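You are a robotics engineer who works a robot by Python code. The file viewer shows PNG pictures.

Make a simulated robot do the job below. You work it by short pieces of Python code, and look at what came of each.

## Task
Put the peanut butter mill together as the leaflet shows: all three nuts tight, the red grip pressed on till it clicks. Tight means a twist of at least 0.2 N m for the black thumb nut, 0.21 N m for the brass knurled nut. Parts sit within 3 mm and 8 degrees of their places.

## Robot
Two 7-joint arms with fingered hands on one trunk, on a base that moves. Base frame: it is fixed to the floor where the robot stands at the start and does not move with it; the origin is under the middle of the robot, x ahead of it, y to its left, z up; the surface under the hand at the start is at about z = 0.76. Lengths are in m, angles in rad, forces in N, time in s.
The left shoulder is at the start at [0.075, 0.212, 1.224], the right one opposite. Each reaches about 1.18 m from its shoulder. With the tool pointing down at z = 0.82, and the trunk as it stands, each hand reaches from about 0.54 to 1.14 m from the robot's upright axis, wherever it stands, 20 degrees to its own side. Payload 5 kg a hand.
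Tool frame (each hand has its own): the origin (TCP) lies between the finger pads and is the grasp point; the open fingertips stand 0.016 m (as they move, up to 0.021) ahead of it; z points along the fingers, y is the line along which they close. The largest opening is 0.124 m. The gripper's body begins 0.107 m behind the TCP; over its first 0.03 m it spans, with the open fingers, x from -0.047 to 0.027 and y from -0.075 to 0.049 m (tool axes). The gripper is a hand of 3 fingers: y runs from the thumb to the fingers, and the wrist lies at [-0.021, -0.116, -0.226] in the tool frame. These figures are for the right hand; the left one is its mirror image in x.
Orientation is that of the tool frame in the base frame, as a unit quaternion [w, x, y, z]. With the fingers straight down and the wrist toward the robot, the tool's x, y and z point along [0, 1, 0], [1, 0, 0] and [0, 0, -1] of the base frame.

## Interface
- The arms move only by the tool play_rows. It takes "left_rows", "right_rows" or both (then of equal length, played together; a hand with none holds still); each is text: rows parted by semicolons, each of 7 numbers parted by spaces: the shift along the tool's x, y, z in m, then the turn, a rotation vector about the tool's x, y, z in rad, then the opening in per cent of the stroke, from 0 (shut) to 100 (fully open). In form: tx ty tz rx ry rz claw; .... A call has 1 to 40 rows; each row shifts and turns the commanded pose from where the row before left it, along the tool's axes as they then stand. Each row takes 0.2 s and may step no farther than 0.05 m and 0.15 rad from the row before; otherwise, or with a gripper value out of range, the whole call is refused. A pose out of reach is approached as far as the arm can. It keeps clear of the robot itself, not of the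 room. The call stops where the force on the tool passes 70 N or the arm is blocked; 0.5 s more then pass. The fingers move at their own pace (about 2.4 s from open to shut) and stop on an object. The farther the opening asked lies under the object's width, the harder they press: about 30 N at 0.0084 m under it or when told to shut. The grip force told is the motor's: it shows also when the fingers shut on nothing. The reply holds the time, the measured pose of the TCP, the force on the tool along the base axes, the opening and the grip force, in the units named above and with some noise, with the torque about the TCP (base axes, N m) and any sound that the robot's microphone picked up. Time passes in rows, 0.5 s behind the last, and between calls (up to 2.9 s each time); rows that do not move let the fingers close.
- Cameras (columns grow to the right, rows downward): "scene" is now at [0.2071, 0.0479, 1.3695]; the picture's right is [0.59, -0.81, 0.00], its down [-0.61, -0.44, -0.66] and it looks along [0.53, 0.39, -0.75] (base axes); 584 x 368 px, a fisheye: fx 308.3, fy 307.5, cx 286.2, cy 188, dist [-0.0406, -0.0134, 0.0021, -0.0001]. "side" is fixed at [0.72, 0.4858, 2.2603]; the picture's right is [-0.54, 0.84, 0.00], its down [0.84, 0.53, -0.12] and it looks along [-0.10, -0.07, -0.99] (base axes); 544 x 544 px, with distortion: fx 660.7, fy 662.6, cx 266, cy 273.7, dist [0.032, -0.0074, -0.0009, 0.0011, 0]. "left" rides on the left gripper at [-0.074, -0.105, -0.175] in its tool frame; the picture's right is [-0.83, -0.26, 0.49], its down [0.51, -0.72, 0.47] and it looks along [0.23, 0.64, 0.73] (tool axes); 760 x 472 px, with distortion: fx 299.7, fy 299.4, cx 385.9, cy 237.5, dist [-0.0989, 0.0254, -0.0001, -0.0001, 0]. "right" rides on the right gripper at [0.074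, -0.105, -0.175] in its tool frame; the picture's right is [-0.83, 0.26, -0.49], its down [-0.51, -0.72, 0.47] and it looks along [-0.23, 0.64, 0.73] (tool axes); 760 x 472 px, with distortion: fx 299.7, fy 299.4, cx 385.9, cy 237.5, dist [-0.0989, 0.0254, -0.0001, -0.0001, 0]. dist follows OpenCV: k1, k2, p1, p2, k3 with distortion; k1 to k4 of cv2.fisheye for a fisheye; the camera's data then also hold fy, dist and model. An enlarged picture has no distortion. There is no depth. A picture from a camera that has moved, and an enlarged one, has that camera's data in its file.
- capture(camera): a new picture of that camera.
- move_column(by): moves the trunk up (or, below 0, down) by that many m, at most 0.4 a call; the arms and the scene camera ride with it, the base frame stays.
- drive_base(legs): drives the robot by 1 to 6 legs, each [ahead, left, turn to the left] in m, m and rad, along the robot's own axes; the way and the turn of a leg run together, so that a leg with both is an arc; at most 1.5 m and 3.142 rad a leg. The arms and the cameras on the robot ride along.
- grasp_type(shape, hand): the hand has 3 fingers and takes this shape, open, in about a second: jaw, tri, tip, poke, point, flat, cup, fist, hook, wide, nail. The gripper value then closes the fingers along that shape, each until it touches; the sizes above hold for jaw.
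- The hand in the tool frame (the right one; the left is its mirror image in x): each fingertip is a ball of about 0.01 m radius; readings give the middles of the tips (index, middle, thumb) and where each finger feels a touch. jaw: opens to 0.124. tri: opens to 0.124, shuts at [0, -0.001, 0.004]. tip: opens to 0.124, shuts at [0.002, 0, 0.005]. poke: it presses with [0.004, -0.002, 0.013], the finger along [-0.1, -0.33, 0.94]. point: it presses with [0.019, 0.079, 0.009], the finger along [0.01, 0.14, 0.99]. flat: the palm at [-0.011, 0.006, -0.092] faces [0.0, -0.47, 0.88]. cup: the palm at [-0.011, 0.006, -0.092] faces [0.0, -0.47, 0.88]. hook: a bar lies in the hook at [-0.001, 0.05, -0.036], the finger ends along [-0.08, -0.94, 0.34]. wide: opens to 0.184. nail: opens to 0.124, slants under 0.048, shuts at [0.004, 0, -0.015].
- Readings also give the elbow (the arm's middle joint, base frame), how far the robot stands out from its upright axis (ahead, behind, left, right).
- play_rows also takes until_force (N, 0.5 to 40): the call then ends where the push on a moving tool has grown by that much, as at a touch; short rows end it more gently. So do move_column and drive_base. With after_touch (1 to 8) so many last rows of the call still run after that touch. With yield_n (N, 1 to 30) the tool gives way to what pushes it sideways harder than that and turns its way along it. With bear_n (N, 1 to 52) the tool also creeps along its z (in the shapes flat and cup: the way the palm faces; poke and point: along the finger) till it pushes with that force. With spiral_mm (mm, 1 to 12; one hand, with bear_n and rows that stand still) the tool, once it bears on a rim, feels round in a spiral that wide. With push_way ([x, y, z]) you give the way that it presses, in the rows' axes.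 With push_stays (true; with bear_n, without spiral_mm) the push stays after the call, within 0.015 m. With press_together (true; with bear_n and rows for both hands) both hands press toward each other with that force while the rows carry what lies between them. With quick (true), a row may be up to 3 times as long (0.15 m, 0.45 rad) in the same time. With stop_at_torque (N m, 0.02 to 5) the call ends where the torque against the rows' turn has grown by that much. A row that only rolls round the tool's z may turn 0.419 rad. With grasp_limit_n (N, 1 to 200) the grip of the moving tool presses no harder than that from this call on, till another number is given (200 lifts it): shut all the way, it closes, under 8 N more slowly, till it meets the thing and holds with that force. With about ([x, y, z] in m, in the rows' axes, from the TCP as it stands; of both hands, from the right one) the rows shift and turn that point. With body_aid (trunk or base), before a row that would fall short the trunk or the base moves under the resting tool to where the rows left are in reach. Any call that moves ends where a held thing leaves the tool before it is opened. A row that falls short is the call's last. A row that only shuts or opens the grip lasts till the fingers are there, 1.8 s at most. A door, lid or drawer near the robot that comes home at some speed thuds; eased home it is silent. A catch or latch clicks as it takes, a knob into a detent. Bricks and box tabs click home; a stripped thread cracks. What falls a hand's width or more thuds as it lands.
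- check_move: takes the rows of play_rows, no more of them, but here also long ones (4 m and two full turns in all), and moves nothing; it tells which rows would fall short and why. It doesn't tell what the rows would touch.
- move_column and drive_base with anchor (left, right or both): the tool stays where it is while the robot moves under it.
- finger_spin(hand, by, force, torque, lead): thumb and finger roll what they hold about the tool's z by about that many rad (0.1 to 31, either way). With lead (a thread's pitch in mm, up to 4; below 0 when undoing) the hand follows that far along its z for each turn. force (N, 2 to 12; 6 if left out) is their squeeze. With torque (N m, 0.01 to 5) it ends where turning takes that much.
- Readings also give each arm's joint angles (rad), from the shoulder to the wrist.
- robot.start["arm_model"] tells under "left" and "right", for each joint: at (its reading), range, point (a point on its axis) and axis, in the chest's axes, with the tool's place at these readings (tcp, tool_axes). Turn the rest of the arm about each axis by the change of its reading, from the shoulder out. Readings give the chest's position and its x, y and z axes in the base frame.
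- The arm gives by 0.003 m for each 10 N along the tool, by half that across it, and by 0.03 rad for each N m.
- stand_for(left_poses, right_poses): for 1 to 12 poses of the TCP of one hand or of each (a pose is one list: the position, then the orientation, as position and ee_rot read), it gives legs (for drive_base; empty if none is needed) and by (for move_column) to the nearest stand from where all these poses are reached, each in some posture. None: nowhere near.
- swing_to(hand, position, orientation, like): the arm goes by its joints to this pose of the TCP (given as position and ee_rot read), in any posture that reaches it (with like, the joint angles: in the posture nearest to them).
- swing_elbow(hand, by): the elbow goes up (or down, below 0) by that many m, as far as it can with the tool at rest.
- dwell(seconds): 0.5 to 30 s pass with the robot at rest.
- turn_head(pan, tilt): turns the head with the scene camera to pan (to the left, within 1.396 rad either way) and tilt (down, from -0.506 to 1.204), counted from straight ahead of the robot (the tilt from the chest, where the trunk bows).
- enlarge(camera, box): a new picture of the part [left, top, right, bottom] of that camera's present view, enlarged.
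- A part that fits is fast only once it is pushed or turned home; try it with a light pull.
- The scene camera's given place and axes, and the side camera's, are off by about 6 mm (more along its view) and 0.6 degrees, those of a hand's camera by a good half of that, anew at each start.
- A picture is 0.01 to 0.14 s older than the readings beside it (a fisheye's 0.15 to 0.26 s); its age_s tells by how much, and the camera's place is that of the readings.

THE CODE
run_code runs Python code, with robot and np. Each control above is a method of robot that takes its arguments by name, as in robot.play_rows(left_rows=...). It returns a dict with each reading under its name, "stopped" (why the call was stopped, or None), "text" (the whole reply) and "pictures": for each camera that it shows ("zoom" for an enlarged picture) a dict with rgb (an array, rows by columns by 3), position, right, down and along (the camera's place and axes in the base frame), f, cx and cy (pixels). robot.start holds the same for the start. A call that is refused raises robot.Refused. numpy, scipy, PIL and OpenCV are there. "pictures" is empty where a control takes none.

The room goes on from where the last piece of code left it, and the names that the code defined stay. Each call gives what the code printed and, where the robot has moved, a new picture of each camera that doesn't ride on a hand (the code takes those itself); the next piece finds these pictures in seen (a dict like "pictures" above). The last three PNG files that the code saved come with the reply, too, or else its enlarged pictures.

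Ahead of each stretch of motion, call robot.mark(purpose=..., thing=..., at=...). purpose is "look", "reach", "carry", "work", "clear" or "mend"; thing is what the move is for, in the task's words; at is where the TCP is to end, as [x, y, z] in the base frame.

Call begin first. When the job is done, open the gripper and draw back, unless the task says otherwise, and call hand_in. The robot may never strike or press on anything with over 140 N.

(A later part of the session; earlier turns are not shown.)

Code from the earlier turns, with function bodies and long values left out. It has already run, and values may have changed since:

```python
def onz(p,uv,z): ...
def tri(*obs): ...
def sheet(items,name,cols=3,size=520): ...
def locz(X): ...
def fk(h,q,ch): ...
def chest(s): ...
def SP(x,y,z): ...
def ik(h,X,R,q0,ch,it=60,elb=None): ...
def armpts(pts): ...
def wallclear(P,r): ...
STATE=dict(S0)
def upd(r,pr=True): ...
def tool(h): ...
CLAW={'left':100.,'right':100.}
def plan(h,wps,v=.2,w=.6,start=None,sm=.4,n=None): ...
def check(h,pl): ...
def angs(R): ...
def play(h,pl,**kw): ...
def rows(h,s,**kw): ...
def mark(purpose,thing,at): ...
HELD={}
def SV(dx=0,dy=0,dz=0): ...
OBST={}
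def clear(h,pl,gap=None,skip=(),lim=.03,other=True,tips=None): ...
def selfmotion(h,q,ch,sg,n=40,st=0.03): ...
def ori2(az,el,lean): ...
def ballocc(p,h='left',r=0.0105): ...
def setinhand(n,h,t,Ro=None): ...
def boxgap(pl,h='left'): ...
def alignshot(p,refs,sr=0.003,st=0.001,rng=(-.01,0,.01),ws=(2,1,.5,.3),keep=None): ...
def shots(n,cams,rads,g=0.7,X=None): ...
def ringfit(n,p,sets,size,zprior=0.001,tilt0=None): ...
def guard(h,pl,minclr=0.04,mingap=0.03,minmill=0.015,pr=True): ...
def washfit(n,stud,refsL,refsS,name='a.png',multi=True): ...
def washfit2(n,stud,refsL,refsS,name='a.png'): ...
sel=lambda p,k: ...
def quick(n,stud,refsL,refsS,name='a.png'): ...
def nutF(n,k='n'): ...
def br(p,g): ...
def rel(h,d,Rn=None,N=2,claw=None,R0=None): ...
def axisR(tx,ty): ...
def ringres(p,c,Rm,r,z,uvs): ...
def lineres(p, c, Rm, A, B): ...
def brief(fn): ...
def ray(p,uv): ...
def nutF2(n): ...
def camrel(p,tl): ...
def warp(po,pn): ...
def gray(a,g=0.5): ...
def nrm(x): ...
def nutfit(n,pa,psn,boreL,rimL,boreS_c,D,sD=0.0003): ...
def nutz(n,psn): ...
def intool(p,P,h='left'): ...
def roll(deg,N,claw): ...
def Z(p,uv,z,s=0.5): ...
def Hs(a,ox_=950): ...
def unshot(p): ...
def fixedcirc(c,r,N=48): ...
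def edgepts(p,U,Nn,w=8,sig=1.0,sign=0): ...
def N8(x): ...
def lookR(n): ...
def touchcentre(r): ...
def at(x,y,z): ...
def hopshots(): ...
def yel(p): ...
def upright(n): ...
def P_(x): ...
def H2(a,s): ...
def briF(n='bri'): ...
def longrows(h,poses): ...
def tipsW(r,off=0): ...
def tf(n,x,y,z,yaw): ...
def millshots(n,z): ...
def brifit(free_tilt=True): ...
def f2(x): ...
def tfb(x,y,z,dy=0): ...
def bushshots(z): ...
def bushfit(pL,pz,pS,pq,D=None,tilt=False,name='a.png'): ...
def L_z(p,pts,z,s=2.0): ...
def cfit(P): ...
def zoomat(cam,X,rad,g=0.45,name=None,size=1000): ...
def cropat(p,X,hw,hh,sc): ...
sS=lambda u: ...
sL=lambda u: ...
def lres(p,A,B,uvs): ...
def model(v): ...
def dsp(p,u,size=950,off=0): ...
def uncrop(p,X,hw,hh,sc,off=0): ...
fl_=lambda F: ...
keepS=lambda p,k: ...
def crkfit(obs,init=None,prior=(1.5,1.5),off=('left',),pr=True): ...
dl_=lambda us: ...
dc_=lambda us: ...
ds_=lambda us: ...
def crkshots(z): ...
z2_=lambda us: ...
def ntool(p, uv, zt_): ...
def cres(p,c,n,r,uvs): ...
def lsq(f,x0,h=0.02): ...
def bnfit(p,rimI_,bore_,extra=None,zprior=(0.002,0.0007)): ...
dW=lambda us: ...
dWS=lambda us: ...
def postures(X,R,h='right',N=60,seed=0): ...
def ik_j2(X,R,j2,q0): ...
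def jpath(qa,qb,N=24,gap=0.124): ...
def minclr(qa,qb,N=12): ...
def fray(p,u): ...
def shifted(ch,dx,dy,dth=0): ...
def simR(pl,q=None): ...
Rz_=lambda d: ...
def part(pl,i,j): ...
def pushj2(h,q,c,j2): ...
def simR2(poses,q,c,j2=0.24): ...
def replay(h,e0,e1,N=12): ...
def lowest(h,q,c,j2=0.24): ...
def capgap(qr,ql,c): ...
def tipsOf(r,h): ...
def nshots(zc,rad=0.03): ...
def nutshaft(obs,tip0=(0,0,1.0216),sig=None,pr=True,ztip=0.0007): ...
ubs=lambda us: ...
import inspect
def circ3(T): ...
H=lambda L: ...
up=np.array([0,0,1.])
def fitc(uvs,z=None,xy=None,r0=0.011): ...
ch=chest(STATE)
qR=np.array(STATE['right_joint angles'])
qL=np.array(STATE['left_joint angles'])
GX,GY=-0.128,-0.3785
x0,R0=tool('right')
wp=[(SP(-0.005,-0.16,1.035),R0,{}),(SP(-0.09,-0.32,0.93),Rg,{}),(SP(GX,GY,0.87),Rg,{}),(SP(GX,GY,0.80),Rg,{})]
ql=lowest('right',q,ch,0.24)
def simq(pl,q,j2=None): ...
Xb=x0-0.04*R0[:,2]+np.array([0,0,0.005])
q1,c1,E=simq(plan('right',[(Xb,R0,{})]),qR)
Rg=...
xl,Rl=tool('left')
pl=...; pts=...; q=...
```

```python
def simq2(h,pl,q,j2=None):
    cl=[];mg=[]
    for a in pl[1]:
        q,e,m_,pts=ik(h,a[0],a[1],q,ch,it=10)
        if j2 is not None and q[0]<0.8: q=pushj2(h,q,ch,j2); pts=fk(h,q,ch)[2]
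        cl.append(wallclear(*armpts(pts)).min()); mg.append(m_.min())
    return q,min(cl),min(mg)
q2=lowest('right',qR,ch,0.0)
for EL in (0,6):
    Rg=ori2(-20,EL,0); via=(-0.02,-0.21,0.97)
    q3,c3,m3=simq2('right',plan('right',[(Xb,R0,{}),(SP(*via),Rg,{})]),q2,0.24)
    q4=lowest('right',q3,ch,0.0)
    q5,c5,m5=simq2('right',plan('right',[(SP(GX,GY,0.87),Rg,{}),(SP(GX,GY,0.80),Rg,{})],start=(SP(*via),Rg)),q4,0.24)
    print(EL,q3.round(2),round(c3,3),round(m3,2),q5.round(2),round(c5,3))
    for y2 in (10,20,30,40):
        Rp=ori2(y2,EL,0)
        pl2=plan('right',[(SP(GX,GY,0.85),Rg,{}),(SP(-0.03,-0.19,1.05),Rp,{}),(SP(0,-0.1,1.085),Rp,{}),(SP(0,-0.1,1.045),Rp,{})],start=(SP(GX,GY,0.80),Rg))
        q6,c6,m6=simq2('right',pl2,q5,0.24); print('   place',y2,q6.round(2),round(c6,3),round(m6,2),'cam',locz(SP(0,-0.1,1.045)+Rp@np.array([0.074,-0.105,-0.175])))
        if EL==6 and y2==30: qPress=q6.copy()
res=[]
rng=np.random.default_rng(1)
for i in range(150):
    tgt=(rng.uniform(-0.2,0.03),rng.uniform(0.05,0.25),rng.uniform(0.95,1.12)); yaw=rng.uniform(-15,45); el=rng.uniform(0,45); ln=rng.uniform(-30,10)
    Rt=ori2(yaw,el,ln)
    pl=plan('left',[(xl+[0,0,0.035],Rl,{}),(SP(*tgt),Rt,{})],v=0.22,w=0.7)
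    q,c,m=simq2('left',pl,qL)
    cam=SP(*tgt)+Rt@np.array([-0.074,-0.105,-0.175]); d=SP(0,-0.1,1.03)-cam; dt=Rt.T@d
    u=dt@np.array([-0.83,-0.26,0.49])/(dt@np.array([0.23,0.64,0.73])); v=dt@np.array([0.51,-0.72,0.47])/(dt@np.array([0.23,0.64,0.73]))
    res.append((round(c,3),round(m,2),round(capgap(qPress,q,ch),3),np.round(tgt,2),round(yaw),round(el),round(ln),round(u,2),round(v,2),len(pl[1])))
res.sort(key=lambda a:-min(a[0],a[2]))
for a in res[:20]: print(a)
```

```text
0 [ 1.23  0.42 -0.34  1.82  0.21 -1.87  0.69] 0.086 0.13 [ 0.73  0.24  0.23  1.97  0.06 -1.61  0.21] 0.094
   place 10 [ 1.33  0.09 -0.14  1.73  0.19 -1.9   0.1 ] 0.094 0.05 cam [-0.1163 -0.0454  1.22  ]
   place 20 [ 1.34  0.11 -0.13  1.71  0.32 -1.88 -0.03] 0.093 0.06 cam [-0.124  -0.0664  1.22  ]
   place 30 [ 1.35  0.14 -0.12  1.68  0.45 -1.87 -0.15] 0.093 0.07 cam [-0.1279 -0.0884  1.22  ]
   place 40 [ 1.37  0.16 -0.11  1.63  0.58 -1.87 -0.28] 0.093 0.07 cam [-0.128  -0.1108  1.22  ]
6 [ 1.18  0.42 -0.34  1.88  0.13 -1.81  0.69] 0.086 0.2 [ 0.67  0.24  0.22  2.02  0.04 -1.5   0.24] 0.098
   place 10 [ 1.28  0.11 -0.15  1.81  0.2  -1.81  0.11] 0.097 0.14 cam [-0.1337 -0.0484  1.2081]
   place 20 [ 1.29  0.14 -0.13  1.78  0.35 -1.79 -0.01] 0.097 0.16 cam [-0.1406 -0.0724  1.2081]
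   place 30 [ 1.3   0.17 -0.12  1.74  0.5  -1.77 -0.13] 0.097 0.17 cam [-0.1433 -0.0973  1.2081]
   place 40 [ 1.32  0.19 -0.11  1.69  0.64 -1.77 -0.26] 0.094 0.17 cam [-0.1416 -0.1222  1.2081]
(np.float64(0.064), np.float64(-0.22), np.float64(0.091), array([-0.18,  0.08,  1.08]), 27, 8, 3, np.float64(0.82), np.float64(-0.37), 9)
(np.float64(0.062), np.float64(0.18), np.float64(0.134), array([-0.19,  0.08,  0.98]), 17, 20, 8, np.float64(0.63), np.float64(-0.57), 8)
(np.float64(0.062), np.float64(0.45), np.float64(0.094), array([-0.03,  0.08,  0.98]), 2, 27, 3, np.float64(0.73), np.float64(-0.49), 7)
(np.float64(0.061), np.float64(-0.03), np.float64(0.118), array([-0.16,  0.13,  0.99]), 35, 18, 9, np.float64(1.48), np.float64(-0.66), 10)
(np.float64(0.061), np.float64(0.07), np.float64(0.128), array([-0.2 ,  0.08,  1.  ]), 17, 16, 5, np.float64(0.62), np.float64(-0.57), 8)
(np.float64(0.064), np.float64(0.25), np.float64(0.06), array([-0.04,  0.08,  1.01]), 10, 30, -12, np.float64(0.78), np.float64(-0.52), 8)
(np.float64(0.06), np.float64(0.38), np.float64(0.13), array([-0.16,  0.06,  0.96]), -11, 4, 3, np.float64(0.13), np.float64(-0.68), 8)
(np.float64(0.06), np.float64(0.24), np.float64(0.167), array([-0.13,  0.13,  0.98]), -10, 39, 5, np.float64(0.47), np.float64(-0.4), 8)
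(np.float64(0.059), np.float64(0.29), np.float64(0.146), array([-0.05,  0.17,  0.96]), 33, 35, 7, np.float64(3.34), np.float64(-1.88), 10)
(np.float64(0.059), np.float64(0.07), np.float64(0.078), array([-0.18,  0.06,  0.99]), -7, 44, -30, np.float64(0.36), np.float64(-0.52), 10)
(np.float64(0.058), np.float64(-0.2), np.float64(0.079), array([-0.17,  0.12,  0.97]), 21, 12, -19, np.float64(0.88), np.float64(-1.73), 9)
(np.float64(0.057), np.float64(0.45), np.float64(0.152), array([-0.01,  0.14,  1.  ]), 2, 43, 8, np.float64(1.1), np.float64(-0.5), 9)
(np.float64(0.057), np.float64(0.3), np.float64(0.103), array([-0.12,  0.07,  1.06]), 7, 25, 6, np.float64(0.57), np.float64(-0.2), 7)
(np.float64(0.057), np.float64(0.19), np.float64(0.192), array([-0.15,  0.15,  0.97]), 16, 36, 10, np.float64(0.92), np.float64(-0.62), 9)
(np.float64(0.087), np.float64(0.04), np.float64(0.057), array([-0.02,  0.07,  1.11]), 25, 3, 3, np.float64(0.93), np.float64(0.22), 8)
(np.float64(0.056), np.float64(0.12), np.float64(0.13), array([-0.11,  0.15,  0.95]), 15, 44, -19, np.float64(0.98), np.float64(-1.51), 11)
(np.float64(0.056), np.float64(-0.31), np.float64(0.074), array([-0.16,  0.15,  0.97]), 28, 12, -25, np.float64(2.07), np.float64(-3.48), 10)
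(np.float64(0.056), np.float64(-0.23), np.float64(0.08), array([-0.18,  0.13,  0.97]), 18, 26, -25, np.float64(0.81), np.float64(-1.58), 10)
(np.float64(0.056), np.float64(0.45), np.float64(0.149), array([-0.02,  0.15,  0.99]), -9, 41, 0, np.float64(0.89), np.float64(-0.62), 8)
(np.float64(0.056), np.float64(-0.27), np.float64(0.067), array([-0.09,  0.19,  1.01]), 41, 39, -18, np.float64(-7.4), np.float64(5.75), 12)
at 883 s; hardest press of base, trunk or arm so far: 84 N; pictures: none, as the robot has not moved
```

```python
def swung(h,q,dz):
    z0=fk(h,q,ch)[2][3][2]; best=q
    for sg in (1,-1):
        o=selfmotion(h,q,ch,sg,n=2,st=0.02)
        if (o[-1][1][3][2]-z0)*dz>0:
            zp=z0
            for qq,pp in selfmotion(h,q,ch,sg,n=90,st=0.02):
                if (pp[3][2]-zp)*dz<0: break
                best=qq; zp=pp[3][2]
                if abs(pp[3][2]-z0)>=abs(dz): break
    return best
for dz in (-0.05,-0.08,-0.11):
    qs=swung('left',qL,dz); pts=fk('left',qs,ch)[2]; print(dz,qs.round(2),locz(pts[3]),wallclear(*armpts(pts)).round(3),round(capgap(qR,qs,ch),3))
    for tgt,yaw,el in (((-0.03,0.15,1.02),-5,35),((0.0,0.17,1.0),-10,40),((-0.06,0.15,1.02),0,30),((-0.10,0.15,1.02),0,30)):
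        Rt=ori2(yaw,el,0)
        pl=plan('left',[(xl+[0,0,0.035],ori2(-15,5,0),{}),(SP(-0.01,0.07,1.065),ori2(-10,20,0),{}),(SP(*tgt),Rt,{})],v=0.22,w=0.7)
        q,c,m=simq2('left',pl,qs)
        cam=SP(*tgt)+Rt@np.array([-0.074,-0.105,-0.175]); d=SP(0,-0.1,1.03)-cam; dt=Rt.T@d
        u=dt@np.array([-0.83,-0.26,0.49])/(dt@np.array([0.23,0.64,0.73])); v=dt@np.array([0.51,-0.72,0.47])/(dt@np.array([0.23,0.64,0.73]))
        print('   ',tgt,yaw,el,q.round(2),round(c,3),round(m,2),round(capgap(qPress,q,ch),3),'cam',locz(cam),round(u,2),round(v,2))
```

```text
-0.05 [ 1.54  0.21 -0.72  1.6   0.57 -1.65  0.49] [-0.3651  0.3152  1.0061] [0.142 0.506 0.24 ] 0.031
    (-0.03, 0.15, 1.02) -5 35 [ 1.16  0.54 -0.59  2.06  0.15 -1.18  0.69] 0.093 0.36 0.152 cam [-0.2221  0.0925  1.1031] 0.99 -0.52
    (0.0, 0.17, 1.0) -10 40 [ 1.1   0.57 -0.55  1.97  0.2  -0.92  0.61] 0.077 0.36 0.165 cam [-0.2028  0.1306  1.0666] 1.08 -0.67
    (-0.06, 0.15, 1.02) 0 30 [ 1.18  0.53 -0.62  2.12  0.14 -1.38  0.74] 0.095 0.36 0.163 cam [-0.2384  0.076   1.1191] 0.97 -0.55
    (-0.1, 0.15, 1.02) 0 30 [ 1.14  0.56 -0.62  2.22  0.13 -1.43  0.77] 0.094 0.29 0.177 cam [-0.2784  0.076   1.1191] 0.83 -0.53
-0.08 [ 1.47  0.11 -0.59  1.6   0.44 -1.71  0.38] [-0.3741  0.2729  0.9752] [0.185 0.506 0.221] 0.031
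    (-0.03, 0.15, 1.02) -5 35 [ 1.07  0.4  -0.45  2.06  0.13 -1.2   0.5 ] 0.132 0.3 0.152 cam [-0.2221  0.0925  1.1031] 0.99 -0.52
    (0.0, 0.17, 1.0) -10 40 [ 1.02  0.44 -0.4   1.97  0.22 -0.95  0.41] 0.107 0.3 0.165 cam [-0.2028  0.1306  1.0666] 1.08 -0.67
    (-0.06, 0.15, 1.02) 0 30 [ 1.09  0.39 -0.47  2.12  0.09 -1.4   0.57] 0.138 0.3 0.163 cam [-0.2384  0.076   1.1191] 0.97 -0.55
    (-0.1, 0.15, 1.02) 0 30 [ 1.04  0.42 -0.47  2.22  0.08 -1.45  0.59] 0.139 0.29 0.177 cam [-0.2784  0.076   1.1191] 0.83 -0.53
-0.11 [ 1.39 -0.03 -0.41  1.6   0.25 -1.78  0.21] [-0.3889  0.2074  0.9458] [0.252 0.506 0.207] 0.031
    (-0.03, 0.15, 1.02) -5 35 [ 0.99  0.2  -0.27  2.06  0.09 -1.23  0.25] 0.185 0.24 0.152 cam [-0.2221  0.0925  1.1031] 0.99 -0.52
    (0.0, 0.17, 1.0) -10 40 [ 0.95  0.24 -0.22  1.97  0.23 -1.    0.14] 0.156 0.24 0.165 cam [-0.2028  0.1306  1.0666] 1.08 -0.67
    (-0.06, 0.15, 1.02) 0 30 [ 1.    0.19 -0.3   2.12  0.01 -1.41  0.32] 0.199 0.24 0.163 cam [-0.2384  0.076   1.1191] 0.97 -0.55
    (-0.1, 0.15, 1.02) 0 30 [ 0.95  0.2  -0.3   2.22  0.   -1.46  0.33] 0.206 0.24 0.177 cam [-0.2784  0.076   1.1191] 0.83 -0.53
at 883 s; hardest press of base, trunk or arm so far: 84 N; pictures: none, as the robot has not moved
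```

```python
mark('clear','brass knurled nut',SP(-0.04,0.15,1.02))
r=rows('left','0 0 0 0 0 0 38;0 0 -0.008 0 0 0 40;0 0 -0.016 0 0 0 45;0 0 -0.012 0 0 0 50',grasp_limit_n=20)
CLAW['left']=50
r=upd(robot.swing_elbow(hand='left',by=-0.08),False); print(r['left_joint angles'],locz(np.array(r['left_elbow'])),r['stopped'])
ch=chest(STATE)
pl=plan('left',[(SP(-0.012,0.06,1.068),ori2(-12,17,0),{}),(SP(-0.04,0.15,1.025),ori2(-8,33,0),{})],v=0.2,w=0.6)
guard('left',pl,0.08,0.025); print(clear('left',pl)); print(check('left',pl))
```

```text
left t 885.6 at [-0.0025  0.0004  1.0606] ang [-15.45  -0.2    0.14] F [0.1 0.5 0.5] T [ 0.    0.   -0.03] gap 0.0604 grip 0.0
   tips [[-0.0123, 0.04, 0.0056], [0.0127, 0.0419, 0.0055], [-0.0005, -0.0427, 0.0029]] q [1.702, 0.304, -0.894, 1.595, 0.759, -1.59, 0.609] elb [-0.35  0.36  1.07] clr [0.097 0.508 0.288]
   ! right_touch: [[0.0024, 0.0077, 0.0048], -, [0.0009, -0.0096, 0.0029]]
   ! left joints allow a turn about the tool's z of: [2.269, -2.618]
   ! hardest press of base, trunk or arm so far: 84 N
   ! stops so far: 2
[1.517, 0.098, -0.562, 1.595, 0.464, -1.761, 0.365] [-0.3642  0.2685  0.9949] None
guard: rows 8 clr [0.126 0.516 0.219] armgap 0.055 mill 0.170(row 1) margin 0.25(j6) err 0.0000 q [ 1.07  0.41 -0.41  2.08  0.22 -1.23  0.44]
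clear: crkOn 29.9 mm (row 1)
None
sim rows 8 q [ 1.07  0.41 -0.41  2.08  0.22 -1.23  0.44] minmargin [1.47 0.52 2.01 0.44 2.4  0.25 2.56] elb [-0.52  0.41  0.86] clr [0.126 0.516 0.219]
every row is in reach
left fingertips at the last pose, as now bent (base frame): [[0.541, 0.532, 1.043], [0.536, 0.555, 1.044], [0.471, 0.525, 1.0]]
None
at 887 s; hardest press of base, trunk or arm so far: 84 N; pictures: scene, side
```

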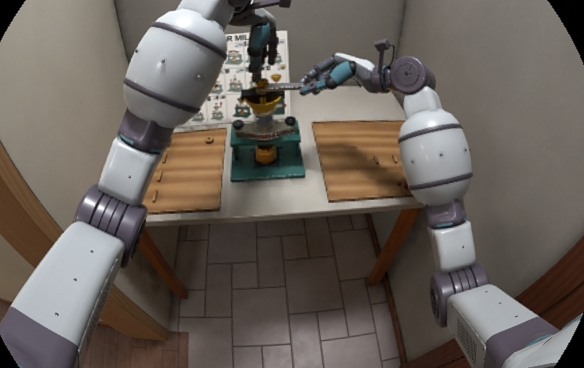

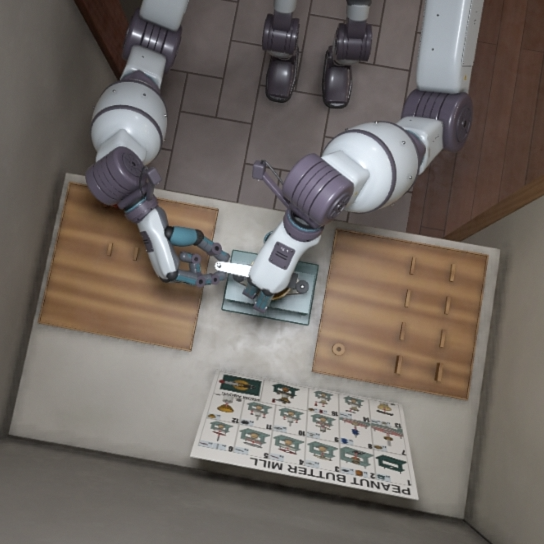

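```python
pn=[zoomat('left',SP(0,0,1.015),0.025,0.5),zoomat('right',SP(0,0,1.015),0.025,0.5)]
r=play('left',pl)
pm=[zoomat('scene',SP(0,-0.03,0.99),0.085,0.5),zoomat('side',SP(0,-0.03,1.0),0.085,0.8)]
sheet(pm+pn,'s.png',2,950)
print(STATE.get('right_contact_force'))
```

```text
left t 889.1 at [-0.0397  0.1446  1.0252] ang [-8.07 -0.06 32.99] F [-0.1  0.1 -0.5] T [-0.02 -0.    0.  ] gap 0.0603 grip 0.1
   tips [[-0.0123, 0.04, 0.0056], [0.0127, 0.0419, 0.0055], [-0.0005, -0.0427, 0.0029]] q [1.114, 0.473, -0.494, 2.073, 0.225, -1.216, 0.536] elb [-0.52  0.43  0.89] clr [0.113 0.653 0.226]
   ! right_touch: [[0.0016, 0.0097, 0.0051], -, [0.0003, -0.009, 0.0028]]
   ! left joints allow a turn about the tool's z of: [4.014, -1.92]
   ! hardest press of base, trunk or arm so far: 84 N
   ! stops so far: 2
[0.8, -0.1, 1.4]
at 889 s; hardest press of base, trunk or arm so far: 84 N; pictures: scene, side, s.png
```

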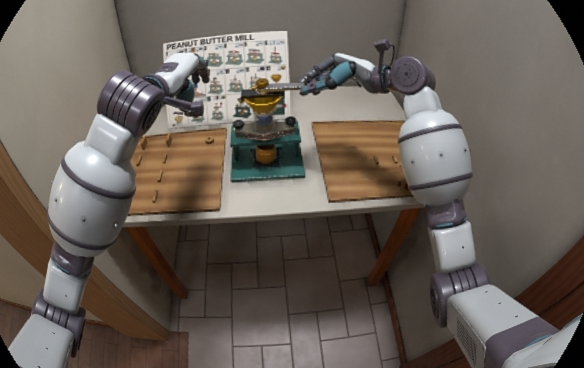

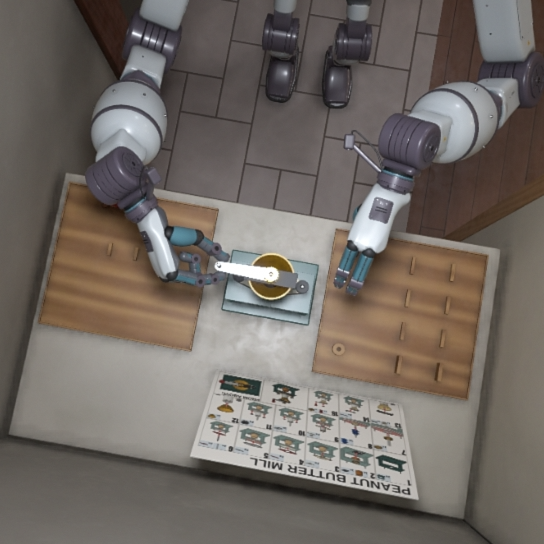

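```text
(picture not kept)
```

```python
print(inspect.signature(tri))
def t2(a,b,pa,pb):
    return locz(tri([(pa,dsp(pa,a,950,0)),(pb,dsp(pb,b,950,950))])[0]) if isinstance(tri([(pa,dsp(pa,a,950,0)),(pb,dsp(pb,b,950,950))]),tuple) else locz(tri([(pa,dsp(pa,a,950,0)),(pb,dsp(pb,b,950,950))]))
try:
    print('pin',t2((849,290),(1041,373),*pm),'nut',t2((321,344),(1608,476),*pm))
except Exception as e: print(e)
print('pin scene',locz(onz(pm[0],dsp(pm[0],(849,290)),1.032)),'side',locz(onz(pm[1],dsp(pm[1],(1041,373),950,950),1.032)))
print('nut scene',locz(onz(pm[0],dsp(pm[0],(321,344)),1.0255)),'side',locz(onz(pm[1],dsp(pm[1],(1608,476),950,950),1.0255)))
pk=[zoomat('right',SP(0,-0.095,1.02),0.03,0.5),zoomat('left',SP(0,-0.05,1.01),0.08,0.5)]
sheet(pk,'s.png',2,950)
PM0=pm
```

```text
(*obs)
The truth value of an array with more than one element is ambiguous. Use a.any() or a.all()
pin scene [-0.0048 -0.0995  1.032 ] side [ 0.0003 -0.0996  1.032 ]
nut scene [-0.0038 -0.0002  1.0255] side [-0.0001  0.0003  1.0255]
at 889 s; hardest press of base, trunk or arm so far: 84 N; pictures: s.png
```

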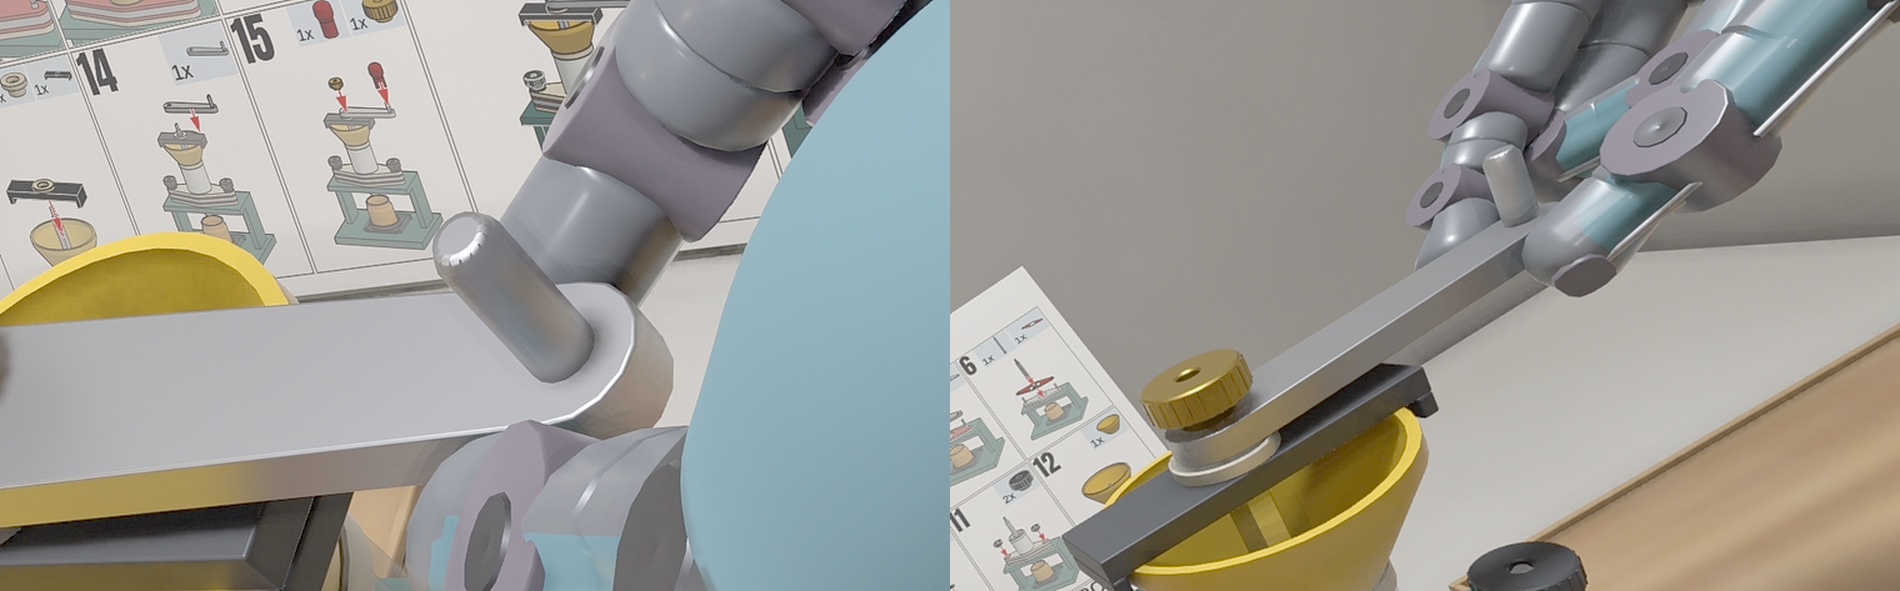

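```python
mark('clear','crank',SP(0,-0.098,1.005))
r=rows('right','0 0 0 0 0 0 18;0 0 0 0 0 0 30;0 0 0 0 0 0 45'); CLAW['right']=45
HELD.pop('crk',None)
pm=[zoomat('scene',SP(0,-0.03,0.99),0.085,0.5),zoomat('side',SP(0,-0.03,1.0),0.085,0.8)]
sheet(pm+[zoomat('right',SP(0,-0.095,1.02),0.03,0.5),zoomat('left',SP(0,-0.05,1.01),0.08,0.5)],'s.png',2,950)
```

```text
right t 891.8 at [-0.0011 -0.097   1.005 ] ang [ -0.88 -61.43  -0.91] F [-0.3  0.1 -0.8] T [-0.03  0.03 -0.02] gap 0.0543 grip 0.1
   tips [[0.0, 0.0367, 0.0049], [-0.0122, -0.0051, -0.0562], [0.0001, -0.0386, 0.0031]] q [1.033, 0.346, -0.04, 1.719, 1.061, -1.236, 0.712] elb [-0.48 -0.35  0.85] clr [0.757 0.103 0.142]
   ! left_mean force: [0.05, 0.17, -0.22]
   ! right_mean force: [0.05, -0.13, -0.05]
   ! right joints allow a turn about the tool's z of: [2.618, -3.316]
   ! hardest press of base, trunk or arm so far: 84 N
   ! stops so far: 2
at 892 s; hardest press of base, trunk or arm so far: 84 N; pictures: scene, side, s.png
```

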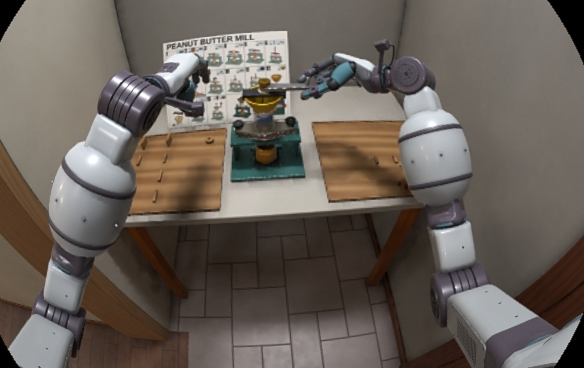

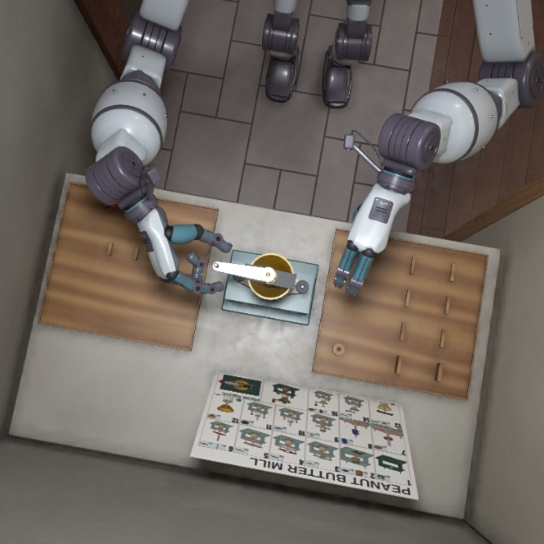

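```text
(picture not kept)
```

```python
PM1=pm
OBST['crkOn']=('b',np.array([-0.014,-0.115,0.998]),np.array([0.014,0.012,1.026]))
OBST['pinOn']=('c',np.array([0.0003,-0.105]),0.0045,1.0,1.031)
mark('reach','red grip',SP(GX,GY,0.80))
r=upd(robot.swing_elbow(hand='right',by=-0.02),False); print(r['right_joint angles'],locz(np.array(r['right_elbow'])),r['stopped'],r['right_contact_force'],locz(np.array(r['right_position'])))
ch=chest(STATE); qR=np.array(STATE['right_joint angles']); x0,R0=tool('right')
Rg=ori2(-22,4,0)
Xb=x0-0.04*R0[:,2]+np.array([0,0,0.003])
pl=plan('right',[(Xb,R0,{'claw':60}),(SP(-0.03,-0.205,0.985),Rg,{'claw':100})],v=0.2,w=0.6)
try: guard('right',pl,0.06)
except AssertionError as e: print(e)
print(clear('right',pl)); check('right',pl)
```

```text
[1.042, 0.159, 0.134, 1.719, 0.932, -1.403, 0.6] [-0.4776 -0.2709  0.8376] None [-0.6, -0.4, -0.3] [ 0.0002 -0.0976  1.0053]
guard: rows 13 clr [0.628 0.071 0.133] armgap 0.172 mill 0.163(row 13) margin 0.12(j6) err 0.0000 q [ 1.23  0.45 -0.39  1.9   0.19 -1.89  0.77]
clear: crkOn 10.5 mm (row 1), pinOn 19.9 mm (row 1)
None
sim rows 13 q [ 1.23  0.45 -0.39  1.9   0.19 -1.89  0.77] minmargin [1.74 0.57 2.17 0.61 1.92 0.12 2.23] elb [-0.43 -0.39  0.92] clr [0.628 0.071 0.133]
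every row is in reach
right fingertips at the last pose, as now bent (base frame): [[0.688, 0.213, 0.983], [0.641, 0.2, 1.041], [0.612, 0.212, 0.979]]
at 893 s; hardest press of base, trunk or arm so far: 84 N; pictures: scene, side
```

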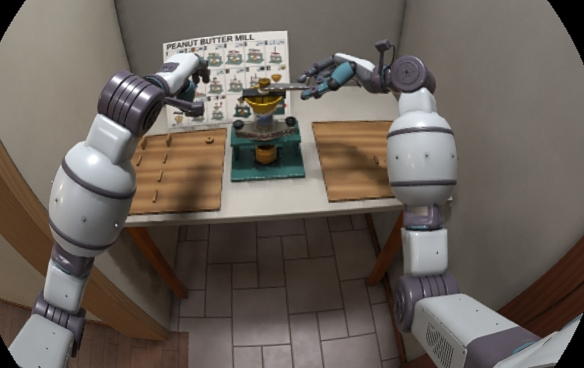

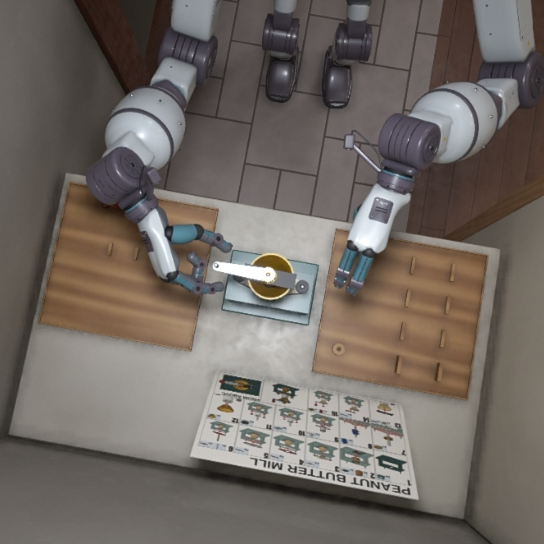

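```python
for via,o in (((-0.03,-0.205,0.985),(-22,4,0)),((-0.02,-0.20,0.98),(-15,10,0)),((-0.02,-0.20,0.98),(-15,10,-15)),((-0.02,-0.19,0.99),(-20,14,-10)),((-0.02,-0.19,0.99),(-20,20,0))):
    Rv_=ori2(*o)
    pl=plan('right',[(Xb,R0,{'claw':60}),(SP(*via),Rv_,{'claw':100})],v=0.2,w=0.6)
    q3,c3,m3=simq2('right',pl,qR,0.24); q4=lowest('right',q3,ch,0.0)
    q5,c5,m5=simq2('right',plan('right',[(SP(GX,GY,0.87),Rg,{}),(SP(GX,GY,0.80),Rg,{})],start=(SP(*via),Rv_)),q4,0.24)
    print(via,o,q3.round(2),round(c3,3),round(m3,2),'|',q4[[1,5]].round(2),'|',q5.round(2),round(c5,3),round(m5,2))
```

```text
(-0.03, -0.205, 0.985) (-22, 4, 0) [ 1.23  0.45 -0.39  1.9   0.19 -1.89  0.77] 0.071 0.12 | [ 0.07 -1.88] | [ 0.68  0.25  0.21  2.01  0.03 -1.55  0.27] 0.098 0.13
(-0.02, -0.2, 0.98) (-15, 10, 0) [ 1.17  0.45 -0.36  1.93  0.16 -1.74  0.67] 0.07 0.27 | [ 0.04 -1.73] | [ 0.68  0.24  0.21  2.01  0.03 -1.55  0.27] 0.099 0.27
(-0.02, -0.2, 0.98) (-15, 10, -15) [ 1.06  0.41 -0.18  1.97  0.3  -1.59  0.68] 0.08 0.41 | [ 0.06 -1.66] | [ 0.69  0.24  0.21  2.01  0.02 -1.55  0.26] 0.1 0.3
(-0.02, -0.19, 0.99) (-20, 14, -10) [ 1.09  0.4  -0.27  1.99  0.11 -1.65  0.75] 0.089 0.35 | [ 0.02 -1.64] | [ 0.69  0.24  0.21  2.01  0.02 -1.55  0.26] 0.099 0.3
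(-0.02, -0.19, 0.99) (-20, 20, 0) [ 1.12  0.41 -0.4   2.   -0.07 -1.69  0.74] 0.087 0.32 | [ 0.01 -1.59] | [ 0.68  0.25  0.21  2.01  0.03 -1.55  0.27] 0.098 0.32
at 893 s; hardest press of base, trunk or arm so far: 84 N; pictures: none, as the robot has not moved
```

```python
pl=plan('right',[(Xb,R0,{'claw':60}),(SP(-0.02,-0.19,0.99),ori2(-20,14,-10),{'claw':100})],v=0.2,w=0.6)
guard('right',pl,0.08); clear('right',pl)
r=play('right',pl)
assert not r['stopped']
r=upd(robot.swing_elbow(hand='right',by=-0.055),False); print(r['right_joint angles'],locz(np.array(r['right_elbow'])),r['stopped'])
r=upd(robot.grasp_type(shape='tri',hand='right'),False); CLAW['right']=100
ch=chest(STATE); qR=np.array(STATE['right_joint angles'])
pg=[zoomat(c,SP(GX,GY,0.79),rad,0.6) for c,rad in (('scene',0.05),('side',0.05),('right',0.05))]
sheet(pg,'s.png',2,900)
```

```text
guard: rows 12 clr [0.642 0.089 0.133] armgap 0.167 mill 0.181(row 12) margin 0.35(j6) err 0.0000 q [ 1.09  0.4  -0.27  1.99  0.11 -1.65  0.75]
clear: crkOn 10.5 mm (row 1), pinOn 19.9 mm (row 1)
right t 895.6 at [-0.0198 -0.1903  0.9911] ang [-20.14  -9.85  14.09] F [-0.7 -1.  -0.5] T [-0.01  0.   -0.01] gap 0.1239 grip 0.0
   tips [[0.0001, 0.0712, 0.0022], [-0.0122, -0.0051, -0.0562], [-0.0004, -0.0714, 0.002]] q [1.115, 0.466, -0.333, 1.991, 0.155, -1.641, 0.824] elb [-0.46 -0.4   0.89] clr [0.643 0.061 0.2  ]
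   ! right joints allow a turn about the tool's z of: [1.571, -4.189]
   ! hardest press of base, trunk or arm so far: 84 N
   ! stops so far: 2
[1.047, 0.126, -0.056, 1.991, -0.086, -1.655, 0.45] [-0.4748 -0.2483  0.8333] None
at 898 s; hardest press of base, trunk or arm so far: 84 N; pictures: scene, side, s.png
```

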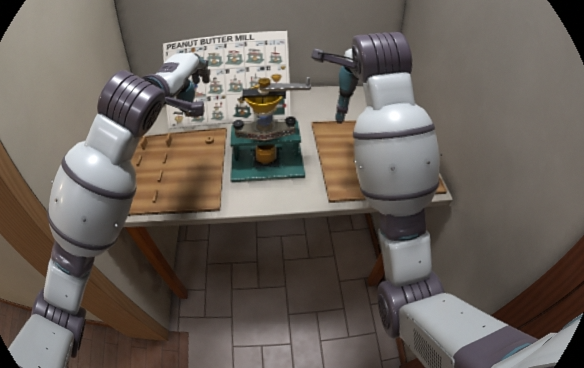

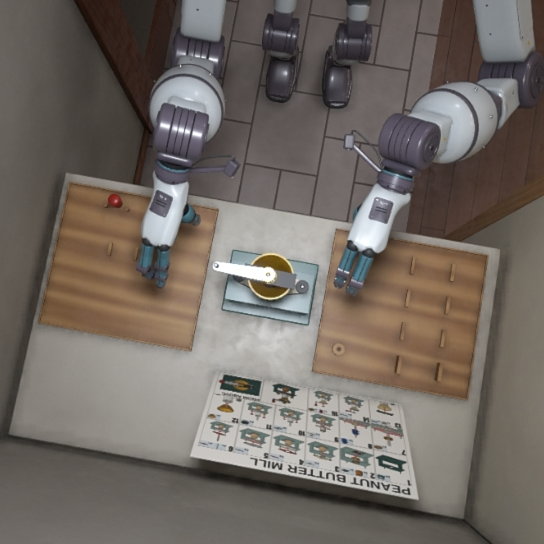

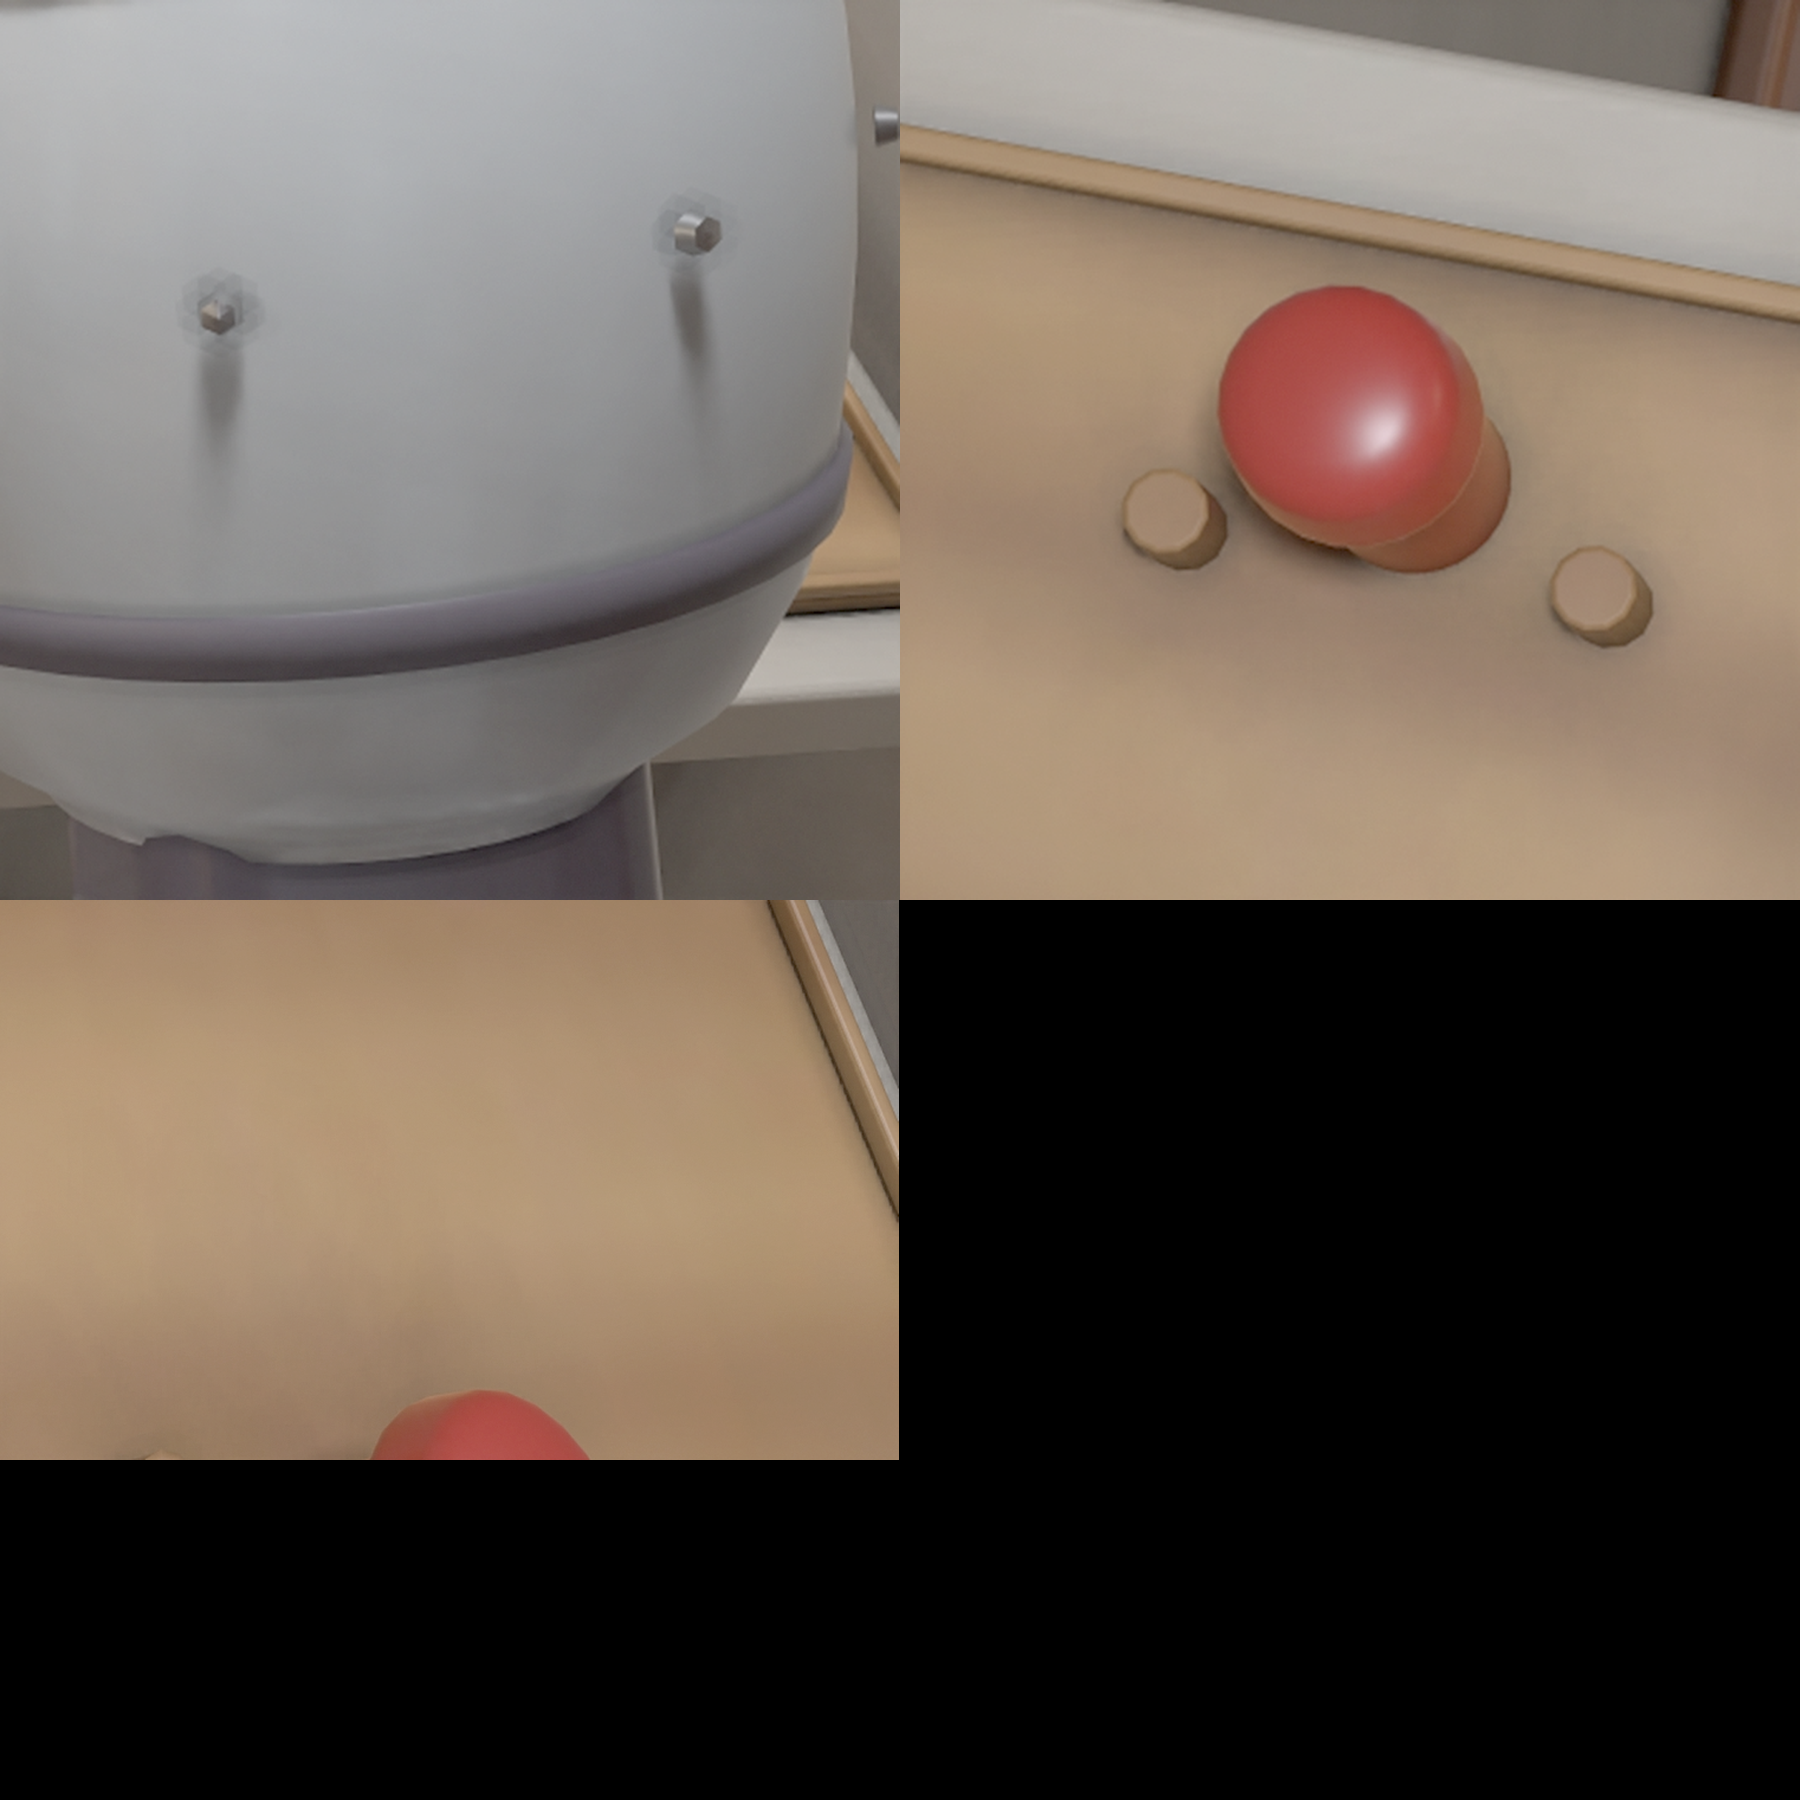

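```python
p=pg[1]
uv=[dsp(p,u,900,900) for u in [(1510,480),(1497,530),(1460,562),(1415,573),(1370,563),(1495,427)]]
s=lsq(lambda v:np.ravel(cres(p,SP(v[0],v[1],0.7663),up,v[2],uv)),[GX,GY,0.011]); print(s.x.round(4),s.fun.round(1))
gx,gy=s.x[:2]
uv2=[dsp(p,u,900,900) for u in [(1219,400),(1245,330),(1300,292),(1350,286),(1410,304)]]
s=lsq(lambda v:np.ravel(cres(p,SP(gx,gy,v[0]),up,v[1],uv2)),[0.805,0.0135]); print(s.x.round(4),s.fun.round(1))
uv2=[dsp(p,u,900,900) for u in [(1483,410),(1470,480),(1430,525),(1380,546),(1330,546)]]
s=lsq(lambda v:np.ravel(cres(p,SP(gx,gy,v[0]),up,v[1],uv2)),[0.795,0.0135]); print(s.x.round(4),s.fun.round(1))
for yaw in (-22,-30,-38):
    Rg=ori2(yaw,4,0)
    pl=plan('right',[(SP(gx-0.002,gy+0.005,0.865),Rg,{'claw':50}),(SP(gx,gy,0.80),Rg,{})])
    for q0 in (qR,lowest('right',qR,ch,0.0)):
        q5,c5,m5=simq2('right',pl,q0,0.24); print(yaw,q0[1].round(2),q5.round(2),round(c5,3),round(m5,2))
```

```text
[-0.1282 -0.3788  0.0108] [-0.6  0.8 -0.1 -0.4  0.2  0.2]
[0.8049 0.0137] [-0.9  0.6  0.3 -0.5  0.5]
[0.795  0.0141] [-0.9 -0.1  0.1  0.3  0.7]
-22 0.13 [ 0.68  0.29  0.18  2.01  0.06 -1.54  0.32] 0.088 0.31
-22 0.01 [ 0.68  0.25  0.21  2.01  0.03 -1.55  0.27] 0.099 0.31
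-30 0.13 [ 0.69  0.27  0.16  2.01 -0.06 -1.58  0.43] 0.105 0.28
-30 0.01 [ 0.69  0.25  0.17  2.01 -0.08 -1.58  0.41] 0.11 0.29
-38 0.13 [ 0.71  0.25  0.13  2.   -0.17 -1.63  0.54] 0.118 0.25
-38 0.01 [ 0.71  0.24  0.14  2.   -0.18 -1.63  0.53] 0.121 0.27
at 898 s; hardest press of base, trunk or arm so far: 84 N; pictures: none, as the robot has not moved
```

```python
GX,GY=gx,gy
OBST['red']=('c',np.array([GX,GY]),0.0143,0.765,0.809)
Rg=ori2(-30,4,0)
Xg=SP(GX,GY,0.7985)-Rg@np.array([0,0.002,0.0035])   # head centre between the pads
print(locz(Xg))
pl=plan('right',[(Xg+[0,0,0.075]+SV(0.01,0.02,0),Rg,{'claw':55}),(Xg+[0,0,0.035],Rg,{'claw':45})],v=0.2,w=0.6)
guard('right',pl,0.08); clear('right',pl)
n=len(pl[1]); k=n//2+1
r=play('right',part(pl,0,k))
ch=chest(STATE); c=wallclear(*armpts(fk('right',np.array(STATE['right_joint angles']),ch)[2])); 
q5,c5,m5=simq2('right',part(pl,k,n),np.array(STATE['right_joint angles']),0.24); print(c,q5.round(2),c5)
if c5>0.07 and not r['stopped']:
    r=play('right',part(pl,k,n))
    pg=[zoomat('right',SP(GX,GY,0.795),0.045,0.6)]; sheet(pg,'s.png',1,1400)
```

```text
[-0.1301 -0.3777  0.8019]
guard: rows 9 clr [0.647 0.103 0.178] armgap 0.173 mill 0.183(row 1) margin 0.26(j6) err 0.0000 q [ 0.73  0.28  0.16  2.05 -0.05 -1.67  0.41]
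clear: red 22.8 mm (row 9)
right t 899.7 at [-0.0883 -0.3056  0.9106] ang [-26.74  -3.16   7.2 ] F [-0.5 -0.6 -0.2] T [ 0.02 -0.03  0.  ] gap 0.0746 grip 0.1
   tips [[0.0121, 0.0466, 0.0051], [-0.0117, 0.0454, 0.0044], [0.0003, -0.048, 0.0035]] q [0.878, 0.284, 0.026, 2.058, -0.042, -1.733, 0.485] elb [-0.54 -0.33  0.81] clr [0.723 0.128 0.19 ]
   ! right joints allow a turn about the tool's z of: [1.745, -4.189]
   ! hardest press of base, trunk or arm so far: 84 N
   ! stops so far: 2
[0.7232 0.1284 0.1904] [ 0.73  0.33  0.13  2.04 -0.02 -1.67  0.47] 0.08873079191335227
right t 901.1 at [-0.1306 -0.3768  0.8373] ang [-30.03  -0.08   4.11] F [-0.5 -1.4  0.1] T [ 0.01 -0.   -0.02] gap 0.0548 grip 0.1
   tips [[0.0122, 0.0369, 0.0057], [-0.0119, 0.0351, 0.0051], [0.0005, -0.0381, 0.0043]] q [0.723, 0.328, 0.127, 2.047, -0.021, -1.665, 0.471] elb [-0.61 -0.36  0.79] clr [0.781 0.091 0.193]
   ! right joints allow a turn about the tool's z of: [3.491, -4.189]
   ! hardest press of base, trunk or arm so far: 84 N
   ! stops so far: 2
at 901 s; hardest press of base, trunk or arm so far: 84 N; pictures: scene, side, s.png
```

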